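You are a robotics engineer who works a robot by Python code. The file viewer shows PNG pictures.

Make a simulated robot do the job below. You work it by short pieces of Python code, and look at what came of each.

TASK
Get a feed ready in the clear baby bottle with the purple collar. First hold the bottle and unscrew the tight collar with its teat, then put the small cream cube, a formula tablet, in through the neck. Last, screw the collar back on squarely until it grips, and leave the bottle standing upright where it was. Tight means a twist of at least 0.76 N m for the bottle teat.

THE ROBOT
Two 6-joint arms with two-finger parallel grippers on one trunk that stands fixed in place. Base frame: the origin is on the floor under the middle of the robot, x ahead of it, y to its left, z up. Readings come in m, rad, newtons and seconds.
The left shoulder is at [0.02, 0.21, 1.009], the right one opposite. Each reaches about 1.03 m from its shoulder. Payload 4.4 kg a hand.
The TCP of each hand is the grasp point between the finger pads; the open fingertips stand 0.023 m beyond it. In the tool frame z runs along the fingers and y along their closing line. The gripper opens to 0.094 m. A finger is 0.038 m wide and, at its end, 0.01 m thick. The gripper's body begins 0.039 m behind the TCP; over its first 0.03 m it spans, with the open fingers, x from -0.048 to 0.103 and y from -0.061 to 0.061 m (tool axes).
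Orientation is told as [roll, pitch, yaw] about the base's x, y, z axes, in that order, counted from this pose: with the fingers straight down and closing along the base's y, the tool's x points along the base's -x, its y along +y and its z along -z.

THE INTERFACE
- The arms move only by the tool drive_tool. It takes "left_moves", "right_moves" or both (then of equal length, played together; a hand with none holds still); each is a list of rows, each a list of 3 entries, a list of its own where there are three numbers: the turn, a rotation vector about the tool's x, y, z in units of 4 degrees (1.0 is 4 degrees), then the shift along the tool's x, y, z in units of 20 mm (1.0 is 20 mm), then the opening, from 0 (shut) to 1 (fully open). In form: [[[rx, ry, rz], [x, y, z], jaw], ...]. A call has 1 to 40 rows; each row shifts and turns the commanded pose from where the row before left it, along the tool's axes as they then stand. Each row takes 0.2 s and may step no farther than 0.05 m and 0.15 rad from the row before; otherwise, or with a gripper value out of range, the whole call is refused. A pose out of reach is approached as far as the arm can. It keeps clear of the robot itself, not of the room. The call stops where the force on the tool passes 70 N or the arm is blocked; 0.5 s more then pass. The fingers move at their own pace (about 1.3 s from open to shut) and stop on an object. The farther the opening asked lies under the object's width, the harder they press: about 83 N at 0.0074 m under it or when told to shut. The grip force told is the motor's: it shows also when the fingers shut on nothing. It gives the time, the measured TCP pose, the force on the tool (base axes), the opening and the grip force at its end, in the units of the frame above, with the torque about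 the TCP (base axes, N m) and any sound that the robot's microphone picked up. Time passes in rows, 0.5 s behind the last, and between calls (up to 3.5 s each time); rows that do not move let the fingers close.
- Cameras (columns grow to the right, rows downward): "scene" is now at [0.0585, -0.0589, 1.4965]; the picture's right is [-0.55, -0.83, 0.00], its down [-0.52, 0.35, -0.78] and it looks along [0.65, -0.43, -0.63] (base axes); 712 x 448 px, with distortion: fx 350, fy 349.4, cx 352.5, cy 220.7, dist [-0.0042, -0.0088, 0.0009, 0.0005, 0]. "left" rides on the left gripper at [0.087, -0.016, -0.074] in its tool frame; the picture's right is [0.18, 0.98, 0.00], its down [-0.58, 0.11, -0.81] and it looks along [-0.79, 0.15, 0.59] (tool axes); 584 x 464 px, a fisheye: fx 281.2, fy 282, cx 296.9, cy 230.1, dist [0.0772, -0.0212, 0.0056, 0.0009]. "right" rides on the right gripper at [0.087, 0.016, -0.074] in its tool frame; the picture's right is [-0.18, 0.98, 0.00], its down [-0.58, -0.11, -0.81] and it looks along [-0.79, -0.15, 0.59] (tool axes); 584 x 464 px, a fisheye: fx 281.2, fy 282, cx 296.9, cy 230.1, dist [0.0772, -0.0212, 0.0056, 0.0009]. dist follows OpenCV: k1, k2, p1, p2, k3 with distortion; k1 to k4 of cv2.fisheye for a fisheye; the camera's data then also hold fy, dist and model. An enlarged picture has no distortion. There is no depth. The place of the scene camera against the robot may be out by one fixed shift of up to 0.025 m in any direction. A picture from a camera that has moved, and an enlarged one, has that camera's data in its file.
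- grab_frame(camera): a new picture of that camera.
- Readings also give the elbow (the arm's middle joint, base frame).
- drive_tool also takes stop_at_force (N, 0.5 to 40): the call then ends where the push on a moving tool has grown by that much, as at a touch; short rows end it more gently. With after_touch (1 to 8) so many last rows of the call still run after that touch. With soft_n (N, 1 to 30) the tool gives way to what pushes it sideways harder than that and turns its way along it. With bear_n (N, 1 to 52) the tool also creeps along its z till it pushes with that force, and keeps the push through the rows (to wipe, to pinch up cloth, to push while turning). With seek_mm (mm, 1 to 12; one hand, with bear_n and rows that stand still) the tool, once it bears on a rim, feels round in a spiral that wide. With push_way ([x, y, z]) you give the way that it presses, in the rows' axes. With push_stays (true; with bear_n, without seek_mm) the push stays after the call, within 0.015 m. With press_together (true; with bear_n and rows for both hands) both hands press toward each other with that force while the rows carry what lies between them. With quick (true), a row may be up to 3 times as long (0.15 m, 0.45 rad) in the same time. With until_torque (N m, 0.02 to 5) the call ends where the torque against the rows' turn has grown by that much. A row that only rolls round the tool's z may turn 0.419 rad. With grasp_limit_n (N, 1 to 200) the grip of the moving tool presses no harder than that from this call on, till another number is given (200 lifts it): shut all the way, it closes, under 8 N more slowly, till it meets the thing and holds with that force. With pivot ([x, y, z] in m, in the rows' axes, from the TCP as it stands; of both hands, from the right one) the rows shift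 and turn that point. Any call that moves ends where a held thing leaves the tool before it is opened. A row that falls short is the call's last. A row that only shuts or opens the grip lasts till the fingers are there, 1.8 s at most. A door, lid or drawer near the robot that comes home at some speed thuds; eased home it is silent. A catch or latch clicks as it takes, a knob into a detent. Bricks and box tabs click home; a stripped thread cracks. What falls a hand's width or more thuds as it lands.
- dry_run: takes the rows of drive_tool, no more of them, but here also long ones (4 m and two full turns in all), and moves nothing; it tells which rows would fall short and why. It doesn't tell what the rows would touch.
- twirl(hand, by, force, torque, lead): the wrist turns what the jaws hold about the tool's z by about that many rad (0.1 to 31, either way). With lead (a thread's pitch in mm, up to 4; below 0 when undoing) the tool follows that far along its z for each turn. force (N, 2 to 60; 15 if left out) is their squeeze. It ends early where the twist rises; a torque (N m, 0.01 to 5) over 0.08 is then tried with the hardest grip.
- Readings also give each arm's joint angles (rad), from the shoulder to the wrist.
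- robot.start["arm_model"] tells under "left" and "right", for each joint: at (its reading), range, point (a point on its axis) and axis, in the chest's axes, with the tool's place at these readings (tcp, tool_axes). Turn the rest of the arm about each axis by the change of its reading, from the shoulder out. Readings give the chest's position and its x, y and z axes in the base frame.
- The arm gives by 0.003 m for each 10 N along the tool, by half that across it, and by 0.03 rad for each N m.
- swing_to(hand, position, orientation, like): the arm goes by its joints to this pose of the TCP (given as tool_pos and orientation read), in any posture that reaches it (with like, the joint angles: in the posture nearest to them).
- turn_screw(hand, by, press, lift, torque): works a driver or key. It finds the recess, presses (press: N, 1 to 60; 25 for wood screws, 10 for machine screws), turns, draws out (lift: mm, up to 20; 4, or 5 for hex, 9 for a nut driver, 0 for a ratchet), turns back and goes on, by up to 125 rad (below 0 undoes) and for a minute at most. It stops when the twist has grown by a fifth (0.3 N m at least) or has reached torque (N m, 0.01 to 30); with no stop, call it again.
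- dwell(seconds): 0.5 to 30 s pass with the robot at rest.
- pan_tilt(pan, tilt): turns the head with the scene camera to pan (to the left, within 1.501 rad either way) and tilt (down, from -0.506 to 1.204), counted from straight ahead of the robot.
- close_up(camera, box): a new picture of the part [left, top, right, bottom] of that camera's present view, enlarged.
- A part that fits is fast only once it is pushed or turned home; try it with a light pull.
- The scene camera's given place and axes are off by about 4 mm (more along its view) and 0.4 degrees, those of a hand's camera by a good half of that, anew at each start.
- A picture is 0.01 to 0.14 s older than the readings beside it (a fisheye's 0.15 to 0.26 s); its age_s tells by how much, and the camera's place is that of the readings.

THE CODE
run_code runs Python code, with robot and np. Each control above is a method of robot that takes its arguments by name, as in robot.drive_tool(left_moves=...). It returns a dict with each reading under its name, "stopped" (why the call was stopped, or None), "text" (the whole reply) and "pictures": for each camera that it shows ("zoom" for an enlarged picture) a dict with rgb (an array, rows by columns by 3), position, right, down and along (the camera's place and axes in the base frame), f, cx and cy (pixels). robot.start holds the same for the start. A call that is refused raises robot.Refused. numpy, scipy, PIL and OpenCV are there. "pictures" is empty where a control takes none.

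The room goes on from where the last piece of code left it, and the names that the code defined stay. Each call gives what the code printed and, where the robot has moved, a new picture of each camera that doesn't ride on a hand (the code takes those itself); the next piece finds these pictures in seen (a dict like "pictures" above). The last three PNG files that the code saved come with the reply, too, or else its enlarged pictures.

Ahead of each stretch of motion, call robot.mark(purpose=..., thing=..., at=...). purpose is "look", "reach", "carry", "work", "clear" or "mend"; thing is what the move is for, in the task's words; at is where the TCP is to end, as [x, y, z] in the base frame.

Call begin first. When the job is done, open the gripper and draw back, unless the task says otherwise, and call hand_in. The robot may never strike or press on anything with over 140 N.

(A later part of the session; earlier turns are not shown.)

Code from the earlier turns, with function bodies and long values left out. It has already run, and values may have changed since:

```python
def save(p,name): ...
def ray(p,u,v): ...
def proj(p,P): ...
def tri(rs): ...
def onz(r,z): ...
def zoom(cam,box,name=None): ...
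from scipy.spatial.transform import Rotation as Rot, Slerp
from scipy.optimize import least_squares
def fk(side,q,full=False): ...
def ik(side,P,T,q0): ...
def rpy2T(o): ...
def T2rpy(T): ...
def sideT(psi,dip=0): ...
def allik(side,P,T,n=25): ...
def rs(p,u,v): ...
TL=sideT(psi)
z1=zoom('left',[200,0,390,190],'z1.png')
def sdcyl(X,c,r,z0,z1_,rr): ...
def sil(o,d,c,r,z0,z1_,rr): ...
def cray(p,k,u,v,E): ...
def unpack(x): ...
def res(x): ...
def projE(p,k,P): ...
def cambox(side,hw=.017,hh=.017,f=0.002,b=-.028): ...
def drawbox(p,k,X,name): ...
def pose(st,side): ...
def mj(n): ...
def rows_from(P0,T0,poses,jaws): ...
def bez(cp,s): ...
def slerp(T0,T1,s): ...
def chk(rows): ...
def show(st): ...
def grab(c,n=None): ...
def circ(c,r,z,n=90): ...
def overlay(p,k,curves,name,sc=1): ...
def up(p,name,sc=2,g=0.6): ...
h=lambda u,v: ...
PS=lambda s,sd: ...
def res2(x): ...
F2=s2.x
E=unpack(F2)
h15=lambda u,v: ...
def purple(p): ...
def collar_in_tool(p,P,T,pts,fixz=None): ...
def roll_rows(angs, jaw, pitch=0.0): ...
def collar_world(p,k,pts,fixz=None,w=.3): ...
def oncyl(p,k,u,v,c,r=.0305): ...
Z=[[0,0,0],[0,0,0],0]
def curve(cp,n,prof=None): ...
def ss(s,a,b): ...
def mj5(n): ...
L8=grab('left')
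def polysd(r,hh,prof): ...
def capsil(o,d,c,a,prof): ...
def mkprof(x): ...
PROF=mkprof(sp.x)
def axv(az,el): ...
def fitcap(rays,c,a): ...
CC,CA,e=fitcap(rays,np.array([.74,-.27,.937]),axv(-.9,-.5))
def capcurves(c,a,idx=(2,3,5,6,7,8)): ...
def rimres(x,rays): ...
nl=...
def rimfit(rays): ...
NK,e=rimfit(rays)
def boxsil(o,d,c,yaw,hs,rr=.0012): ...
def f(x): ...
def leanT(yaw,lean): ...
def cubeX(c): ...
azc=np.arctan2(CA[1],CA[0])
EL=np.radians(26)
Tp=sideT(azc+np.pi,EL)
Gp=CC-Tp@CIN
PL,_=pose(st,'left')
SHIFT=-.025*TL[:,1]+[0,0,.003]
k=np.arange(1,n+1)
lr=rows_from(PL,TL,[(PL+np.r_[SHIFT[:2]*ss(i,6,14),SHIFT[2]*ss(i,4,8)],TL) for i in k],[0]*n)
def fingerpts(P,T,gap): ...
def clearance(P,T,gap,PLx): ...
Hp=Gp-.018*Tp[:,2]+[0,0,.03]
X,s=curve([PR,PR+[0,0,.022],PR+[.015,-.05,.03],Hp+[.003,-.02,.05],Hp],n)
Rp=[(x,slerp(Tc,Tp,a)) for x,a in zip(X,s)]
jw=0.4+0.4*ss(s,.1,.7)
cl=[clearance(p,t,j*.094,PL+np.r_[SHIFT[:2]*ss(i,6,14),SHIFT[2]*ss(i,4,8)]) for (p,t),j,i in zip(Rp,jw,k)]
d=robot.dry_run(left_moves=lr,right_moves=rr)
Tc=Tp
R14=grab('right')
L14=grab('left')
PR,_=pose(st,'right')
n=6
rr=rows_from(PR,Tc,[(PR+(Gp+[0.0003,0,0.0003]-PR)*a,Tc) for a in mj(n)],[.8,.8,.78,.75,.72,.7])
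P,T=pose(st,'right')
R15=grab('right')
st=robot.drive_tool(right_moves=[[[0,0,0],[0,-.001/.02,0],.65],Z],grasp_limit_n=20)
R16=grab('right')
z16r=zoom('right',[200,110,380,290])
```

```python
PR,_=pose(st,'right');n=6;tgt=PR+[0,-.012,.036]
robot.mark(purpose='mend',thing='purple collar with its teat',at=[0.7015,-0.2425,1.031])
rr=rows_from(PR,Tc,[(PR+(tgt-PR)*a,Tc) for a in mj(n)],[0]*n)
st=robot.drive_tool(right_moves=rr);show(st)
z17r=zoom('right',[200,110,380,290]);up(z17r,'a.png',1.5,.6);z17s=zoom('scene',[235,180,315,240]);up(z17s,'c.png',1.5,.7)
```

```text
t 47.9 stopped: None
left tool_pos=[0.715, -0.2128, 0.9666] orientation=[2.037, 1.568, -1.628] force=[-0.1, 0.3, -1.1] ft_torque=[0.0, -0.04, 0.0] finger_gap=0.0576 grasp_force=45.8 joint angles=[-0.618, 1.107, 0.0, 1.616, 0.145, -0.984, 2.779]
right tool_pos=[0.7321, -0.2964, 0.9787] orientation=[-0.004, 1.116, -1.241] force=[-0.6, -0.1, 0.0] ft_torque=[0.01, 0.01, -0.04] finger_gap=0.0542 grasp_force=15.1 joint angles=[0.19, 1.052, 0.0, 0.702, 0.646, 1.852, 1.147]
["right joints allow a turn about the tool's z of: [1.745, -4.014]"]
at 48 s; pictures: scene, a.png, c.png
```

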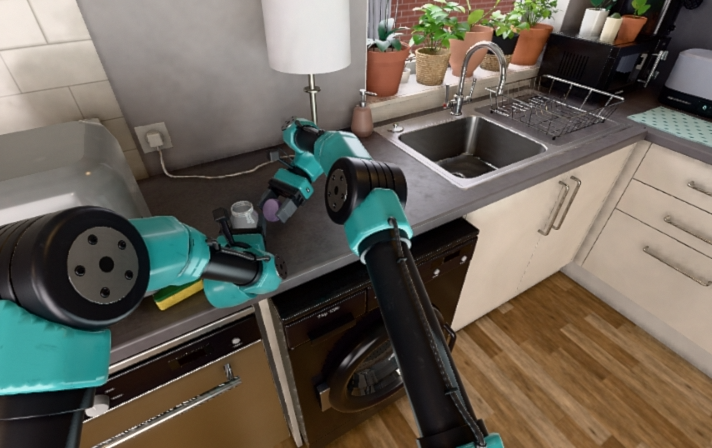

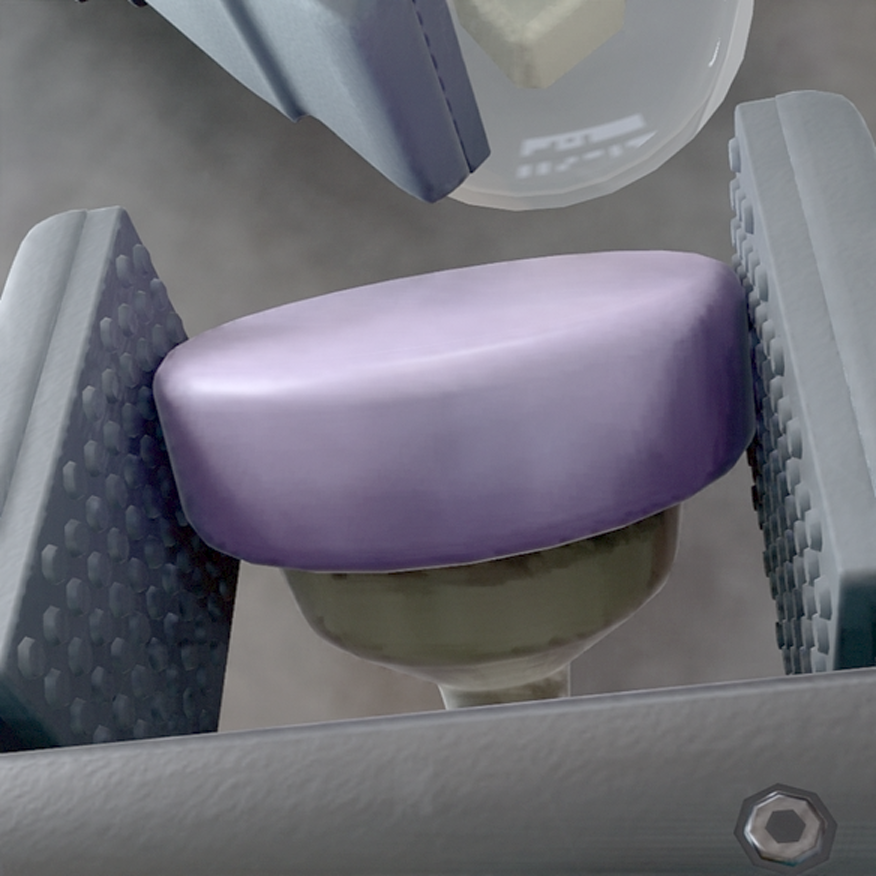

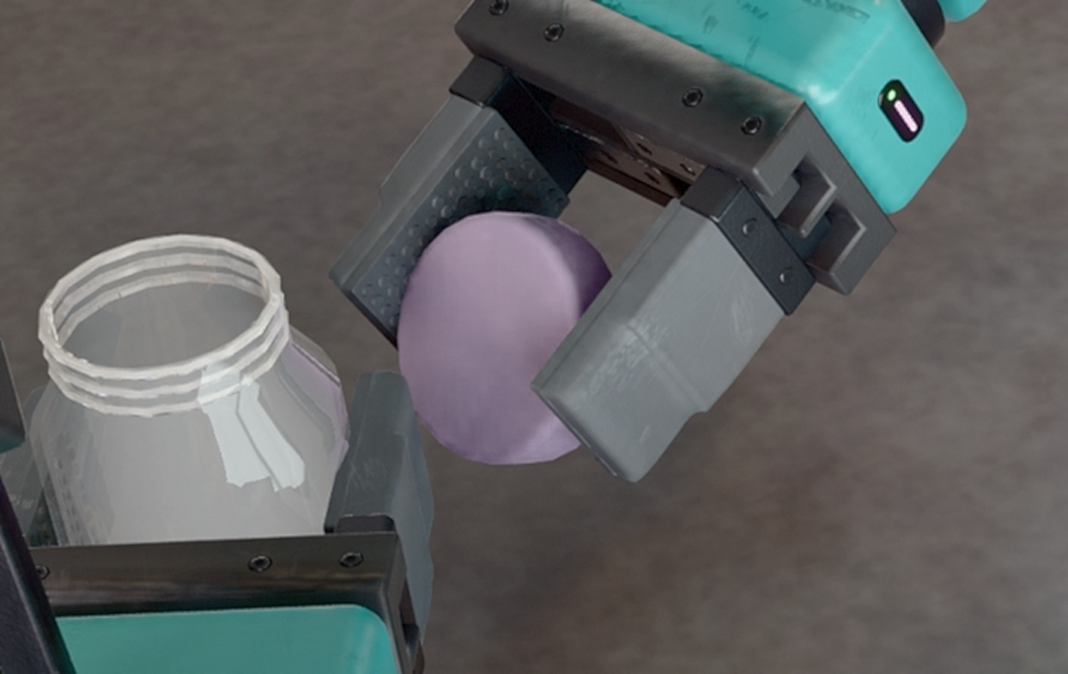

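```python
P,T=pose(st,'right')
inh=[(154,385),(175,347),(250,316),(400,277),(550,254),(660,251),(720,261),(746,310),(754,420),(720,478),(600,536),(480,565),(360,572),(250,563),(195,533),(172,465),(298,605),(325,643),(400,673),(620,636),(665,585),(680,530),(443,700),(570,680)]
rays=[cray(z17r,'R',*h15(*a),E) for a in inh];rays=[(T.T@(o-P),T.T@d) for o,d in rays]
cin,ain,e=fitcap(rays,np.array([.0013,0,.011]),np.array([-.845,0,-.5345]));print(cin,ain,e,np.degrees(np.arctan2(-ain[2],-ain[0])))
# bottle shoulder from the first near view
for uv in[(222,258),(212,273),(202,290),(202,305),(385,297),(391,322)]:
    o,d=cray(z1,'L',*uv,E);t=((F2[:2]-o[:2])@d[:2])/(d[:2]@d[:2]);Xx=o+t*d;print(uv,round(np.linalg.norm(Xx[:2]-F2[:2]),4),round(Xx[2],4))
```

```text
[0.0013 0.0002 0.0106] [-0.8604 -0.0007 -0.5096] 0.00328461352146883 30.634890625664525
(222, 258) 0.0255 1.0068
(212, 273) 0.0281 1.0023
(202, 290) 0.0308 0.9972
(202, 305) 0.0305 0.9927
(385, 297) 0.0255 1.0066
(391, 322) 0.0294 1.0003
at 48 s; pictures: none, as the robot has not moved
```

```python
print(np.array([capsil(o,d,cin,ain,PROF) for o,d in rays])*1000)
overlay(z17r,'R',capcurves(P+T@cin,T@ain),'a.png',1.5)
```

```text
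[  0.0061   0.1055  -0.1518  -0.1344  -0.0124  -0.1062  -0.0388   0.012
  -0.0297   0.1603  -7.3092 -12.4915  -6.9127   0.1079   0.1387   0.2288
  -0.297    0.1019   0.378    1.104    0.0147  -0.1361   0.1643  -0.0223]
at 48 s; pictures: a.png
```

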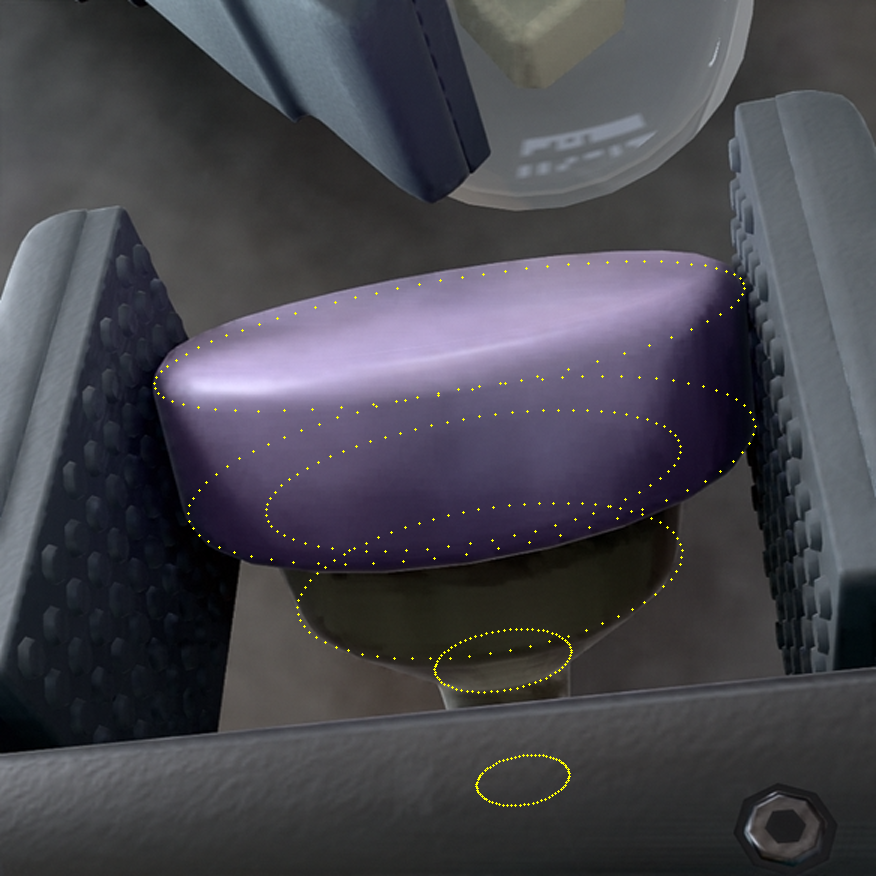

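```python
good=[r for i,r in enumerate(rays) if i not in(10,11,12,19)]
cin,ain,e=fitcap(good,cin,ain);EL2=np.arctan2(-ain[2],-ain[0]);print(cin,ain,e,np.degrees(EL2))
EL2=(EL2+np.radians(32.3))/2;AZ2=np.radians(104)
Rz=lambda a:Rot.from_euler('z',a).as_matrix()
Tq=sideT(AZ2,EL2)@Rz(-np.pi)
HQ=np.array([NK[0],NK[1],1.049])-Tq@cin;print(HQ)
PR,_=pose(st,'right');n=34
X,s=curve([PR,PR+[-.002,-.012,.03],[.722,-.318,1.05],[.712,-.285,1.075],HQ+[0,0,.018],HQ],n)
def trap(n,n1,ramp):
    v=np.array([min(1,(i+.7)/ramp,(n1-i-.3)/ramp) if i<n1 else 0 for i in range(n)]);return np.cumsum(v)/v.sum()
w=trap(n,28,5)
Rp=[(x,sideT(azc+np.pi+(AZ2-azc-np.pi)*a,EL+(EL2-EL)*a)@Rz(-np.pi*a)) for x,a in zip(X,w)]
rr=rows_from(PR,Tc,Rp,[0]*n)
PL,_=pose(st,'left');k=np.arange(1,n+1);Lx=[PL-np.r_[SHIFT[:2]*ss(i,10,20),SHIFT[2]*ss(i,18,23)] for i in k]
lr=rows_from(PL,TL,[(x,TL) for x in Lx],[0]*n)
q=np.array(st['right_joint angles'])
for (p,t),pl in list(zip(Rp,Lx))[1::2]:
    q,e=ik('right',p,t,q);cp=np.vstack(capcurves(p+t@cin,t@ain,(1,2,3,6,8)));b=pl-.004*TL[:,2]
    dc=min(sdcyl(cp,b,.031,.91,1.002,.004).min(),sdcyl(cp,b,.0245,.95,1.024,.001).min())
    print(p,q[[3,5,6]],round(e,4),np.array(clearance(p,t,.054,pl)),'cap',round(dc,4),'camz',round((p+cambox('right')@t.T)[:,2].min(),3))
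print(chk(rr));d=robot.dry_run(left_moves=lr,right_moves=rr);print(d['text'])
```

```text
[0.0014 0.0002 0.0104] [-0.8605 -0.0015 -0.5094] 0.00012357454573347893 30.623519091533648
[ 0.7007 -0.2413  1.0556]
[ 0.732  -0.297   0.9802] [0.7139 1.843  1.0778] 0.0 [0.0299 0.023 ] cap 0.0264 camz 1.085
[ 0.7317 -0.2987  0.9844] [0.7167 1.8408 0.9105] 0.0 [0.0285 0.0273] cap 0.0275 camz 1.091
[ 0.7311 -0.3011  0.9911] [0.7211 1.8377 0.6572] 0.0 [0.0284 0.0291] cap 0.0289 camz 1.091
[ 0.7302 -0.3042  0.9999] [0.7249 1.8369 0.3981] 0.0 [0.0312 0.0336] cap 0.0303 camz 1.088
[ 0.7289 -0.3073  1.0104] [0.7289 1.8376 0.1408] 0.0 [0.036  0.0399] cap 0.032 camz 1.083
[ 0.727  -0.3099  1.0224] [ 0.7353  1.838  -0.1154] 0.0 [0.041  0.0404] cap 0.0339 camz 1.074
[ 0.7243 -0.311   1.0356] [ 0.7475  1.8354 -0.3712] 0.0 [0.0437 0.0398] cap 0.0334 camz 1.065
[ 0.721  -0.3086  1.0489] [ 0.7699  1.8252 -0.6273] 0.0 [0.0474 0.0391] cap 0.0286 camz 1.056
[ 0.7173 -0.3009  1.0602] [ 0.8058  1.8024 -0.8858] 0.0 [0.041  0.0376] cap 0.0245 camz 1.046
[ 0.7136 -0.2895  1.0673] [ 0.8507  1.7688 -1.1484] 0.0 [0.0309 0.0439] cap 0.0232 camz 1.033
[ 0.7101 -0.277   1.071 ] [ 0.8965  1.731  -1.4136] 0.0 [0.0231 0.0527] cap 0.0254 camz 1.02
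[ 0.7069 -0.2651  1.0723] [ 0.9393  1.6934 -1.6724] 0.0 [0.0209 0.0618] cap 0.0293 camz 1.011
[ 0.7041 -0.2544  1.0713] [ 0.9757  1.6608 -1.8455] 0.0 [0.0211 0.0604] cap 0.0312 camz 1.007
[ 0.702  -0.2463  1.0673] [ 1.0038  1.6354 -1.9155] 0.0 [0.0183 0.0565] cap 0.0284 camz 1.003
[ 0.7009 -0.2423  1.0616] [ 1.0206  1.6196 -1.9239] 0.0 [0.0127 0.0508] cap 0.0227 camz 0.998
[ 0.7007 -0.2414  1.0572] [ 1.0277  1.6121 -1.9303] 0.0 [0.0084 0.0464] cap 0.0183 camz 0.993
[ 0.7007 -0.2413  1.0556] [ 1.0295  1.6099 -1.9326] 0.0 [0.0069 0.0448] cap 0.0167 camz 0.992
(np.float64(0.1327014029706304), np.float64(0.007107663149009264))
every row is in reach
at 48 s; pictures: scene
```

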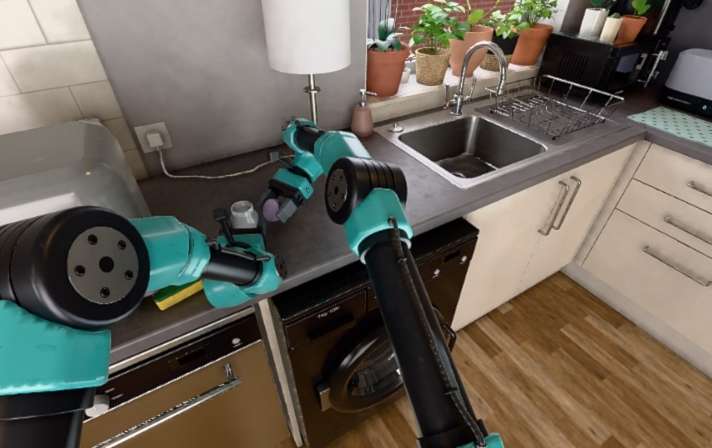

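```python
robot.mark(purpose='carry',thing='purple collar with its teat',at=[0.7007,-0.2413,1.033])
st=robot.drive_tool(left_moves=lr,right_moves=rr);show(st);Tc=Tq
P,T=pose(st,'right');cvs=capcurves(P+T@cin,T@ain,(1,3,6,8))+[circ(NK[:2],NK[3],NK[2])]
R18=grab('right');L18=grab('left');overlay(L18,'L',cvs,'l.png',2)
z18r=zoom('right',[190,70,400,280]);overlay(z18r,'R',cvs,'a.png',1.5)
z18s=zoom('scene',[220,172,300,232]);overlay(z18s,'S',cvs,'c.png',1.5)
```

```text
t 55.1 stopped: None
left tool_pos=[0.7019, -0.2354, 0.9657] orientation=[1.941, 1.566, -1.722] force=[-1.1, -0.2, -1.0] ft_torque=[0.0, -0.01, 0.03] finger_gap=0.0576 grasp_force=45.7 joint angles=[-0.656, 1.126, 0.0, 1.6, 0.19, -0.99, 2.761]
right tool_pos=[0.7007, -0.2404, 1.055] orientation=[0.002, -1.024, 1.817] force=[-0.2, 0.5, 0.1] ft_torque=[-0.02, 0.0, 0.04] finger_gap=0.0542 grasp_force=15.5 joint angles=[0.086, 0.817, 0.0, 1.028, 0.618, 1.611, -1.934]
["left joints allow a turn about the tool's z of: [5.76, -0.175]", "right joints allow a turn about the tool's z of: [4.887, -1.047]"]
at 55 s; pictures: scene, l.png, a.png, c.png
```

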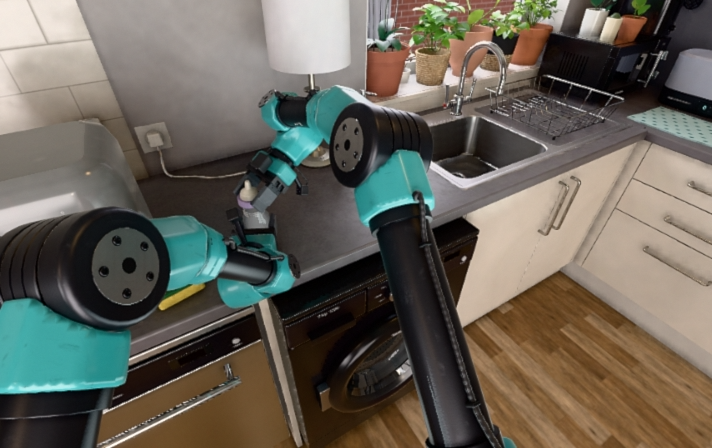

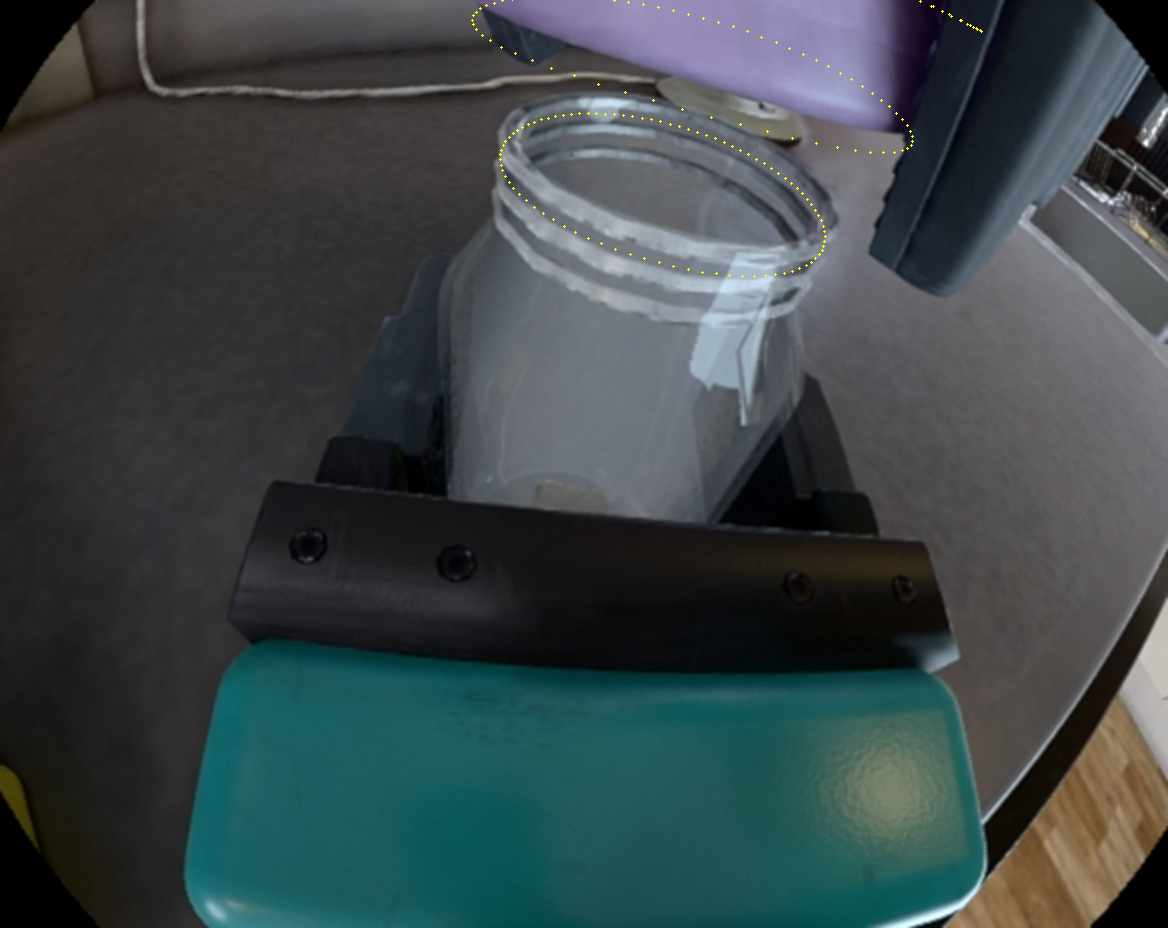

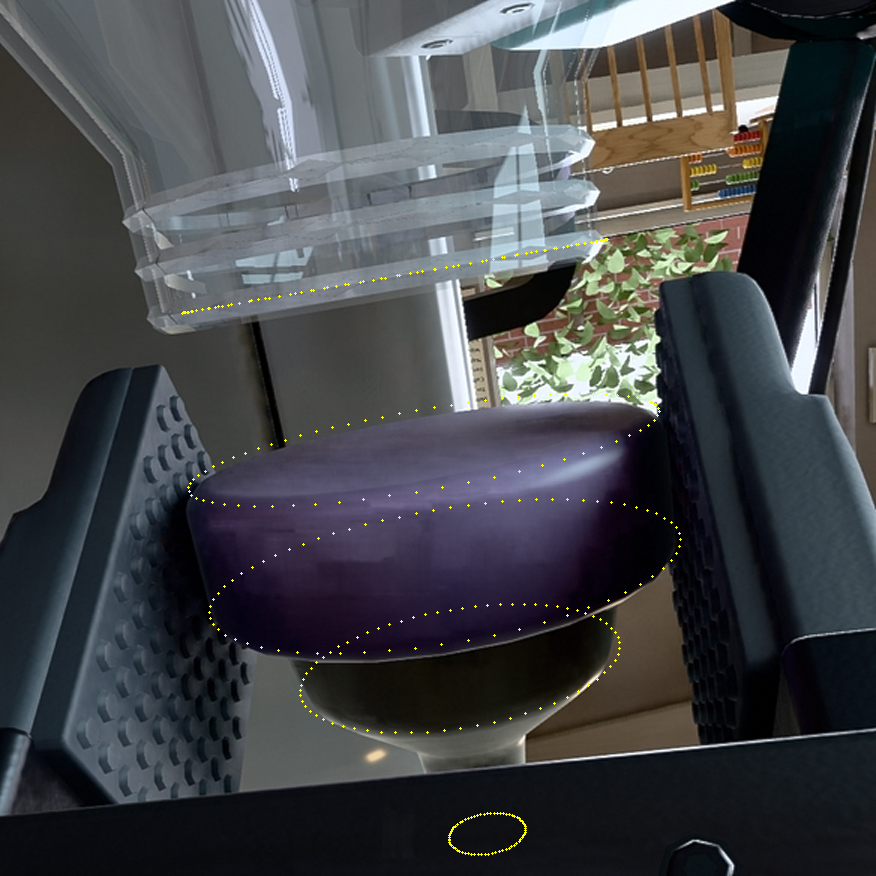

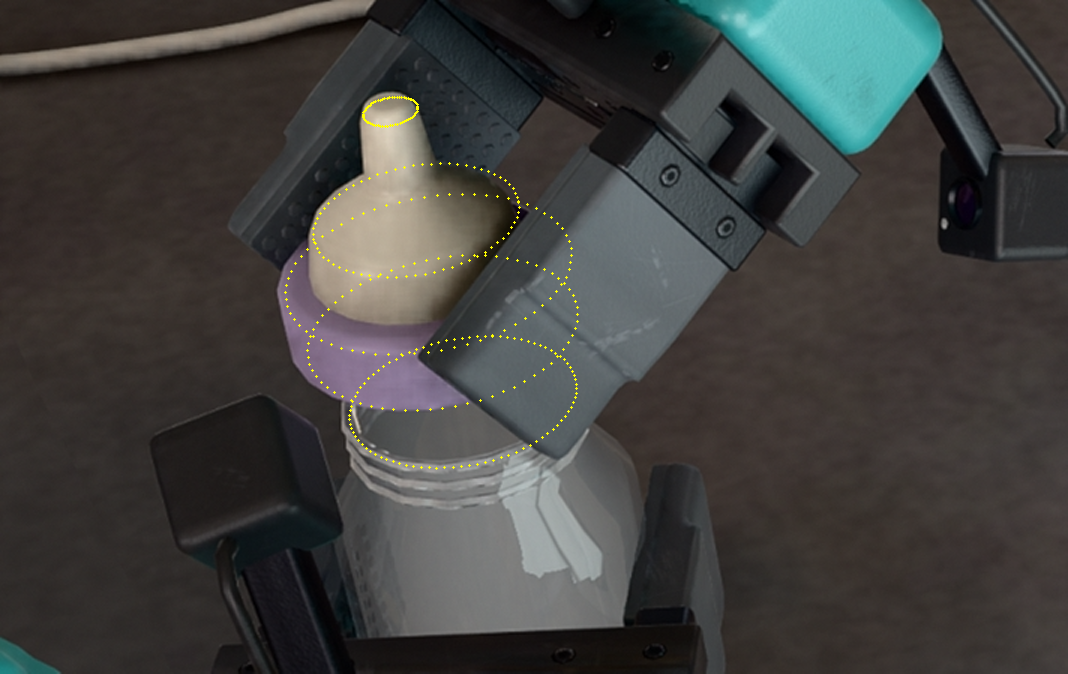

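```python
PL,TLm=pose(st,'left')
print(L18['position'],PL+TLm@[.087,-.016,-.074],L8['position'],L18['along'],L8['along'])
print(z18r['position'],P+T@[.087,.016,-.074])
up(z18r,'a.png',1.5,.6);up(z18s,'c.png',1.5,.8);up(R18,'r.png',1.5,.6)
```

```text
[ 0.6461 -0.1849  1.0539] [ 0.6458 -0.1843  1.0525] [ 0.6449 -0.1843  1.052 ] [ 0.4392 -0.4257 -0.7912] [ 0.439  -0.4244 -0.7919]
[ 0.7113 -0.3481  1.0188] [ 0.7118 -0.3495  1.0192]
at 55 s; pictures: a.png, c.png, r.png
```

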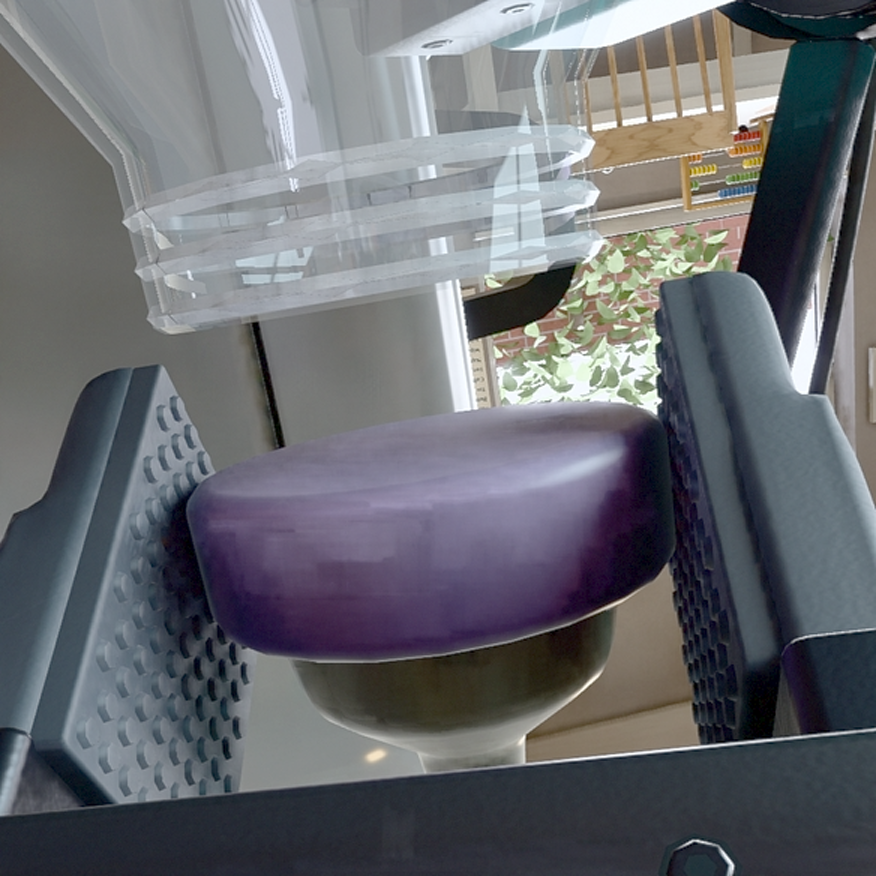

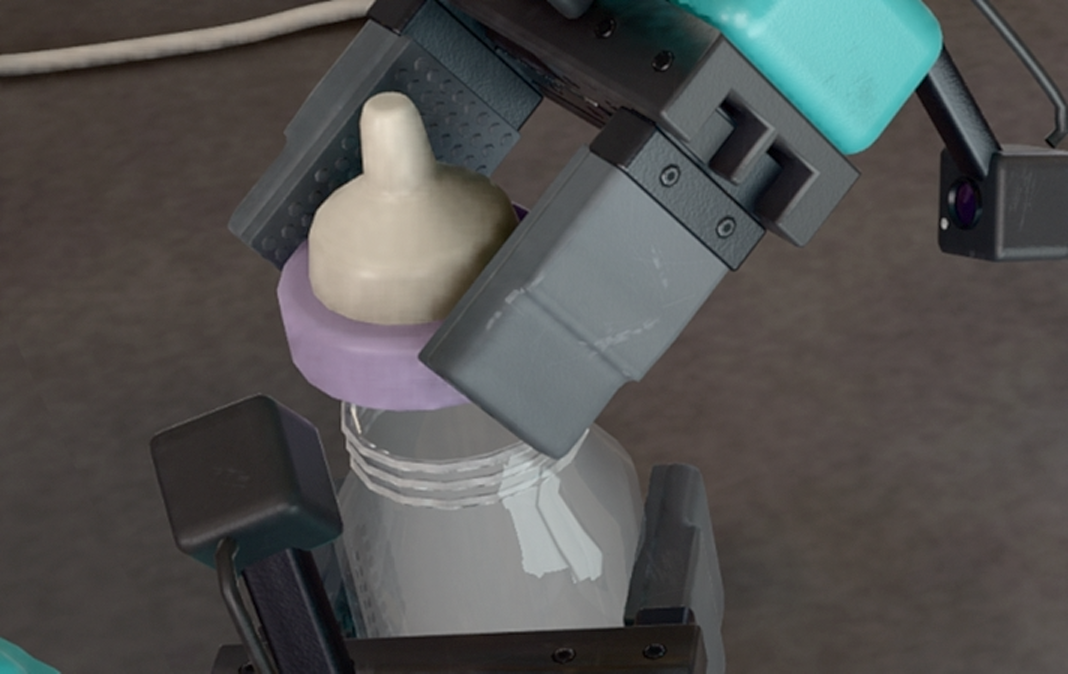

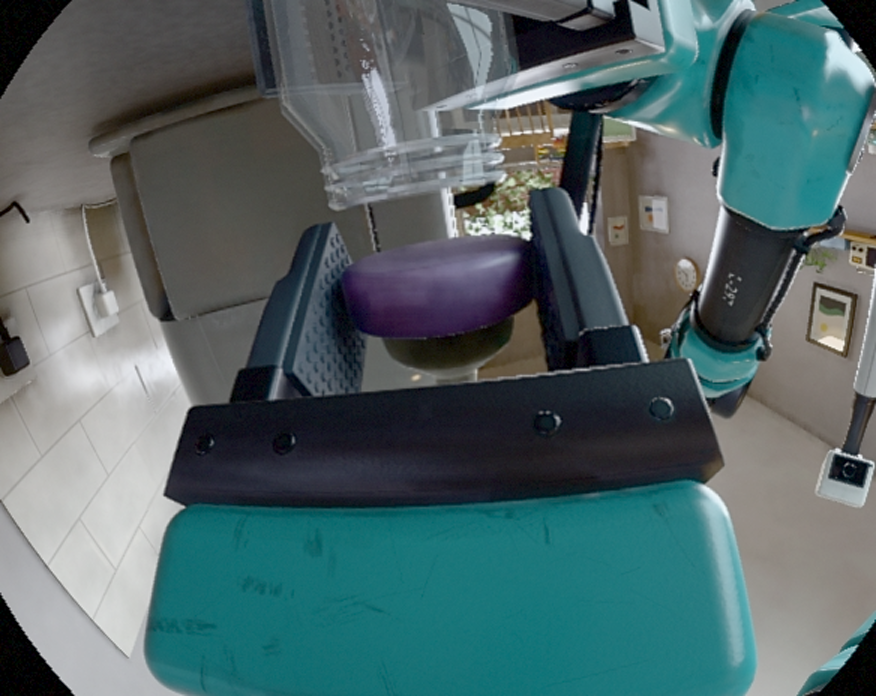

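```python
def jointfit(capobs,tanobs,rimobs,c0,n0):
    # x: cap centre, tilt(2), neck xy z, ridge r, rim r, dL, dR
    mk=lambda ob:[(k,*cray(p,k,*uv,E)) for p,k,pts in ob for uv in pts]
    A,Bq,Cq=mk(capobs),mk(tanobs),mk(rimobs)
    def f(x):
        D={'L':x[10:13],'R':x[13:16],'S':0};a=np.r_[x[3:5],1];a/=np.linalg.norm(a)
        r=[capsil(o+D[k],d,x[:3],a,PROF)/.0003 for k,o,d in A]
        for k,o,d in Bq:
            w=x[5:7]-(o+D[k])[:2];r.append((abs(w[0]*d[1]-w[1]*d[0])/np.linalg.norm(d[:2])-x[8])/.0003)
        r+=[(np.linalg.norm(onz((o+D[k],d),x[7])[:2]-x[5:7])-x[9])/.0006 for k,o,d in Cq]
        return np.r_[r,x[10:16]/.0012,(x[8]-.024)/.0005,(x[9]-.0225)/.001,(x[7]-1.023)/.001]
    s=least_squares(f,np.r_[c0,0,0,n0,.024,.0223,np.zeros(6)],x_scale=[.001]*3+[.03]*2+[.001]*11,loss='soft_l1')
    x=s.x;print('cap',x[:3],'tilt',x[3:5],'neck',x[5:10],'dL',x[10:13],'dR',x[13:16],'rms',np.sqrt(np.mean(s.fun**2)).round(2),'max',np.abs(s.fun).max().round(1));print('neck-cap',x[5:8]-x[:3]);return x
H15=lambda L:[h15(*a) for a in L];H2=lambda L:[h(*a) for a in L]
capobs=[(z18r,'R',H15([(187,505),(205,478),(280,447),(400,421),(560,402),(630,404),(662,425),(673,540),(655,580),(255,652),(215,620),(200,570),(305,690),(330,720),(390,742),(560,717),(600,675),(613,630),(422,766),(526,752)])),
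(z18s,'S',H15([(385,92),(362,108),(412,103),(363,165),(433,155),(330,196),(311,225),(490,180),(281,272),(277,298),(291,355),(320,388),(365,405),(410,410),(455,405)])),
(L18,'L',H2([(500,17),(570,45),(660,76),(740,103),(820,124),(890,132)]))]
tanobs=[(z18r,'R',H15([(123,218),(135,271),(147,320),(595,148),(600,197),(604,244)])),(L18,'L',H2([(497,135),(494,168),(492,198),(838,228),(825,258),(812,287)])),(z18s,'S',H15([(341,425),(346,447),(350,465),(588,432)]))]
rimobs=[(L18,'L',nl),(z18s,'S',H15([(347,420),(372,452),(440,467),(495,461)]))]
J=jointfit(capobs,tanobs,rimobs,P+T@cin,NK[:3])
```

```text
cap [ 0.6981 -0.231   1.049 ] tilt [-0.0013 -0.002 ] neck [ 0.7001 -0.2334  1.0229  0.0239  0.0227] dL [-0.0005  0.0021 -0.0013] dR [-0.0004 -0.0004 -0.0004] rms 0.89 max 3.0
neck-cap [ 0.0021 -0.0024 -0.0261]
at 55 s; pictures: none, as the robot has not moved
```

```python
n=4;dv=np.array([.0021,-.0026,-.0145])
rr=rows_from(np.zeros(3),Tc,[(np.r_[dv[:2]*min(1,a*2),dv[2]*a],Tc) for a in mj(n)],[0]*n)
st=robot.drive_tool(right_moves=rr);show(st)
L19=grab('left');up(L19,'l.png',2,.7)
z19r=zoom('right',[190,70,400,280]);up(z19r,'a.png',1.5,.6)
z19s=zoom('scene',[220,172,300,232]);up(z19s,'c.png',1.5,.8)
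```

```text
t 56.2 stopped: None
left tool_pos=[0.7019, -0.2354, 0.9658] orientation=[2.001, 1.568, -1.663] force=[-0.8, 0.1, -0.4] ft_torque=[-0.01, -0.01, -0.01] finger_gap=0.0576 grasp_force=45.7 joint angles=[-0.656, 1.126, 0.0, 1.6, 0.19, -0.99, 2.761]
right tool_pos=[0.7023, -0.2433, 1.0387] orientation=[0.0, -1.024, 1.817] force=[0.2, 0.3, 0.0] ft_torque=[0.0, -0.02, 0.0] finger_gap=0.0542 grasp_force=15.8 joint angles=[0.094, 0.833, 0.0, 1.03, 0.614, 1.6, -1.951]
["right joints allow a turn about the tool's z of: [4.887, -1.047]"]
at 56 s; pictures: scene, l.png, a.png, c.png
```

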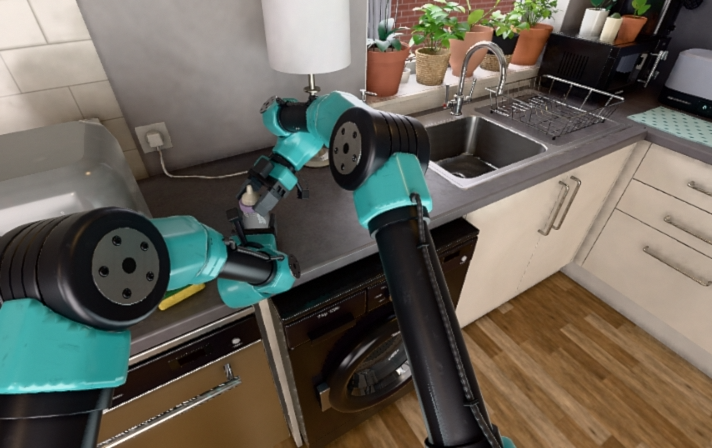

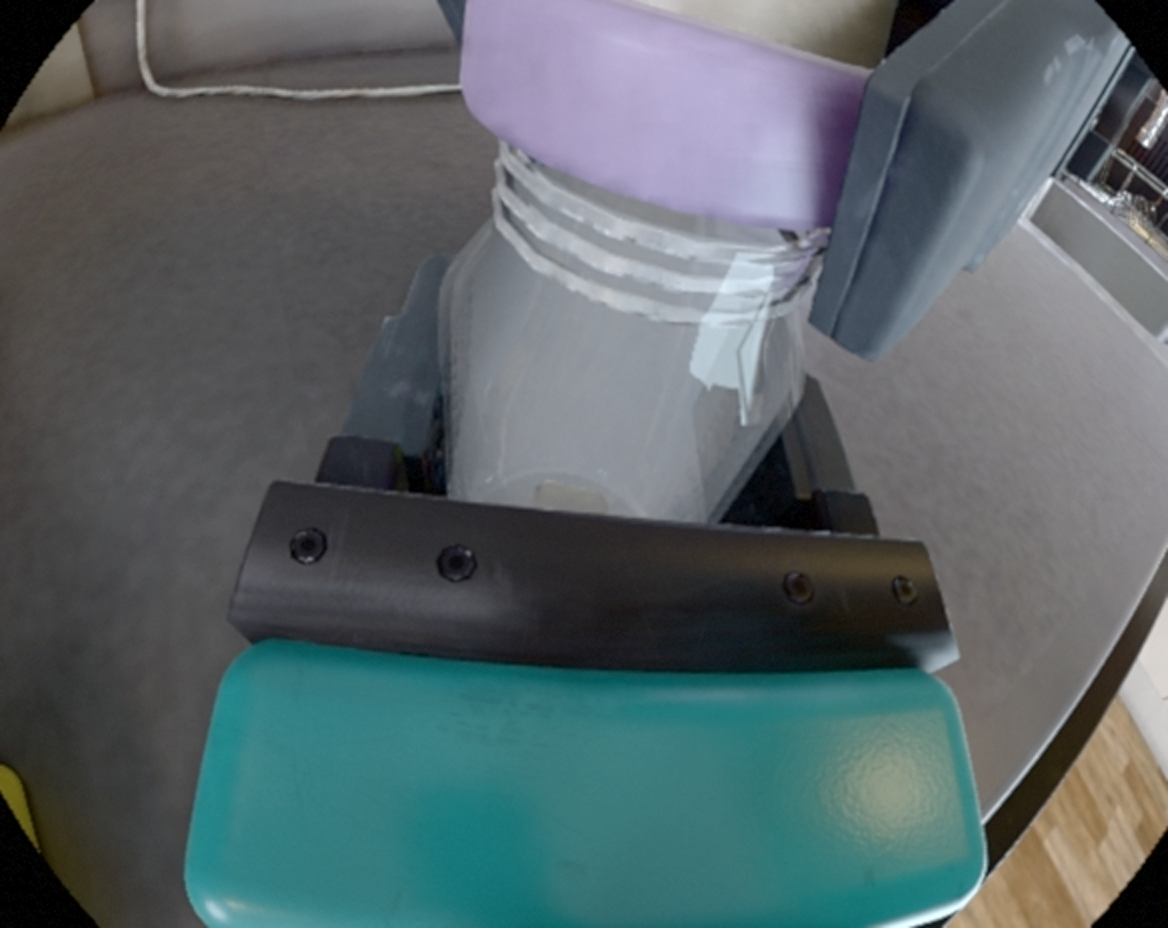

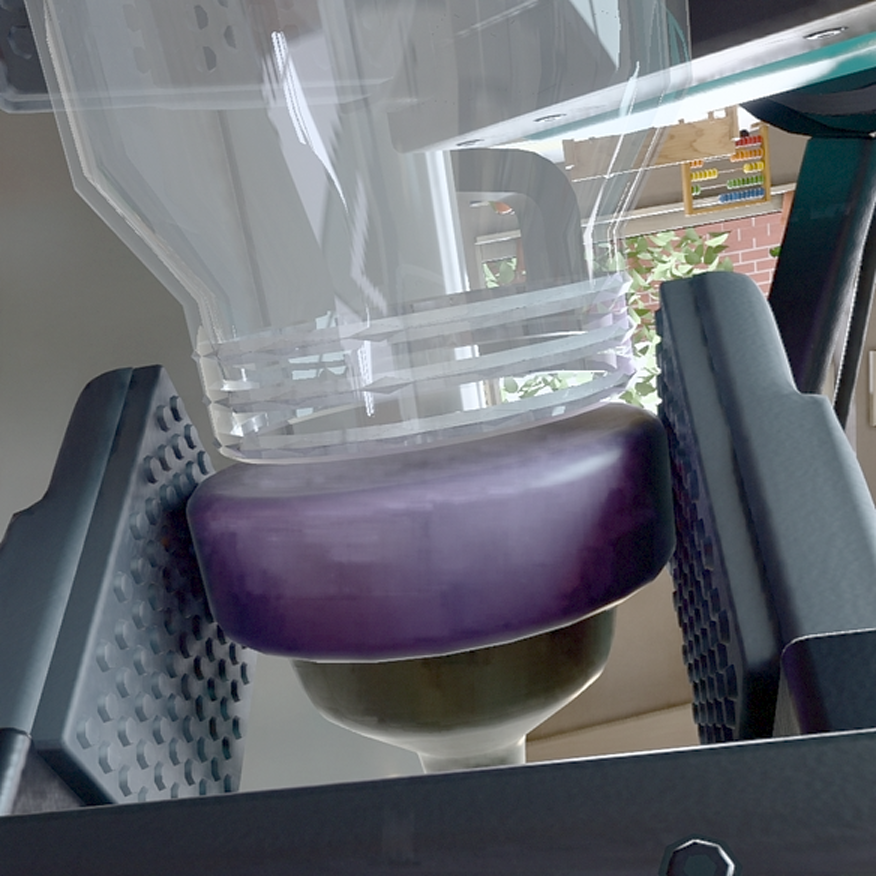

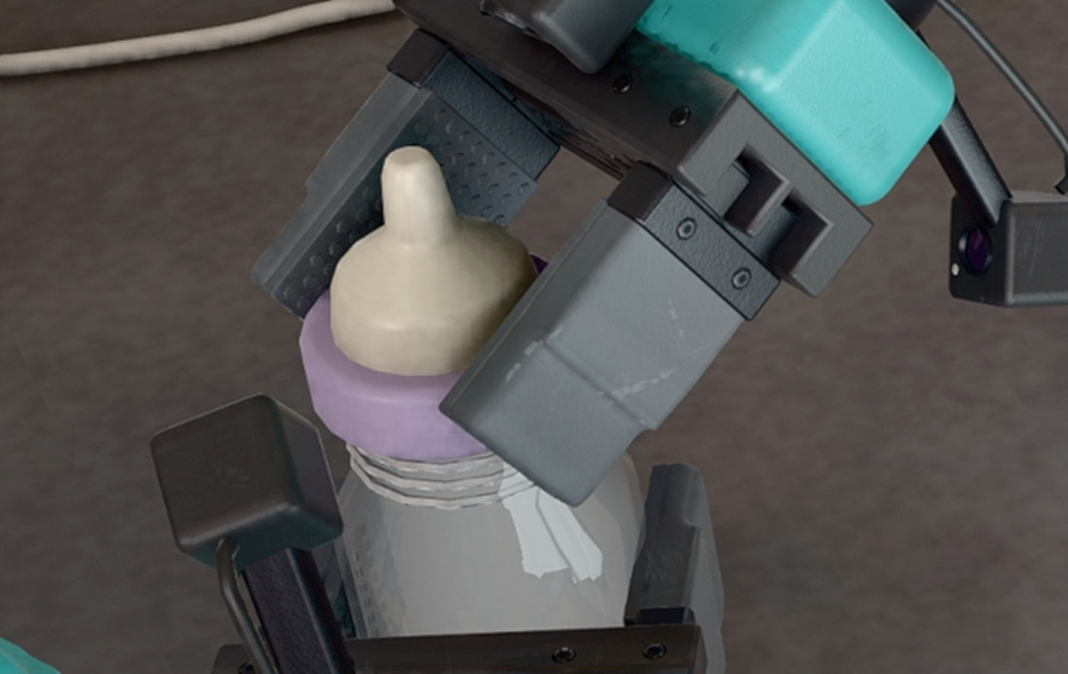

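```python
P,T=pose(st,'right')
capobs=[(z19r,'R',capobs[0][2]),
(z19s,'S',H15([(408,146),(383,165),(434,156),(385,218),(456,210),(351,249),(333,278),(512,236),(304,322),(300,346),(314,405),(342,436),(386,455),(432,460),(478,454)])),
(L19,'L',H2([(464,30),(460,85),(475,120),(530,156),(600,187),(690,215),(770,229),(815,230)]))]
tanobs=[(z19r,'R',H15([(192,356),(203,403),(217,447),(630,280),(633,325),(637,370)])),(L19,'L',H2([(494,168),(492,198),(825,258),(812,287)])),(z19s,'S',H15([(346,447),(350,465)]))]
rimobs=[(L19,'L',nl[1:6]),(z19s,'S',H15([(440,467),(495,461)]))]
J=jointfit(capobs,tanobs,rimobs,P+T@cin,J[5:8])
off=J[5:8]-J[:3]
if np.linalg.norm(off[:2])<.0016:
    dv=np.r_[off[:2],1.0262-J[2]];n=5;print(dv)
    rr=rows_from(np.zeros(3),Tc,[(np.r_[dv[:2]*min(1,a*4),dv[2]*a],Tc) for a in mj(n)],[0]*n)+[Z,Z]
    st=robot.drive_tool(right_moves=rr);show(st)
    L20=grab('left');up(L20,'l.png',2,.7)
    z20r=zoom('right',[190,70,400,280]);up(z20r,'a.png',1.5,.6)
    z20s=zoom('scene',[220,172,300,232]);up(z20s,'c.png',1.5,.8)
```

```text
cap [ 0.6998 -0.2332  1.0352] tilt [-0.0004 -0.0088] neck [ 0.6987 -0.2335  1.0227  0.0238  0.0225] dL [-0.0009  0.0009 -0.0025] dR [-0.0006  0.0007 -0.0007] rms 0.96 max 3.7
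neck-cap [-0.0011 -0.0003 -0.0125]
[-0.0011 -0.0003 -0.009 ]
t 57.7 stopped: None
left tool_pos=[0.7019, -0.2354, 0.9657] orientation=[2.017, 1.568, -1.646] force=[-0.5, 0.4, -0.8] ft_torque=[0.03, 0.0, -0.01] finger_gap=0.0576 grasp_force=45.4 joint angles=[-0.656, 1.126, 0.0, 1.6, 0.19, -0.99, 2.761]
right tool_pos=[0.7023, -0.2436, 1.0307] orientation=[0.002, -1.024, 1.816] force=[0.2, -0.1, -0.8] ft_torque=[0.01, 0.02, 0.01] finger_gap=0.0542 grasp_force=15.4 joint angles=[0.099, 0.84, 0.0, 1.042, 0.613, 1.588, -1.967]
["right joints allow a turn about the tool's z of: [4.887, -1.047]"]
at 58 s; pictures: scene, l.png, a.png, c.png
```

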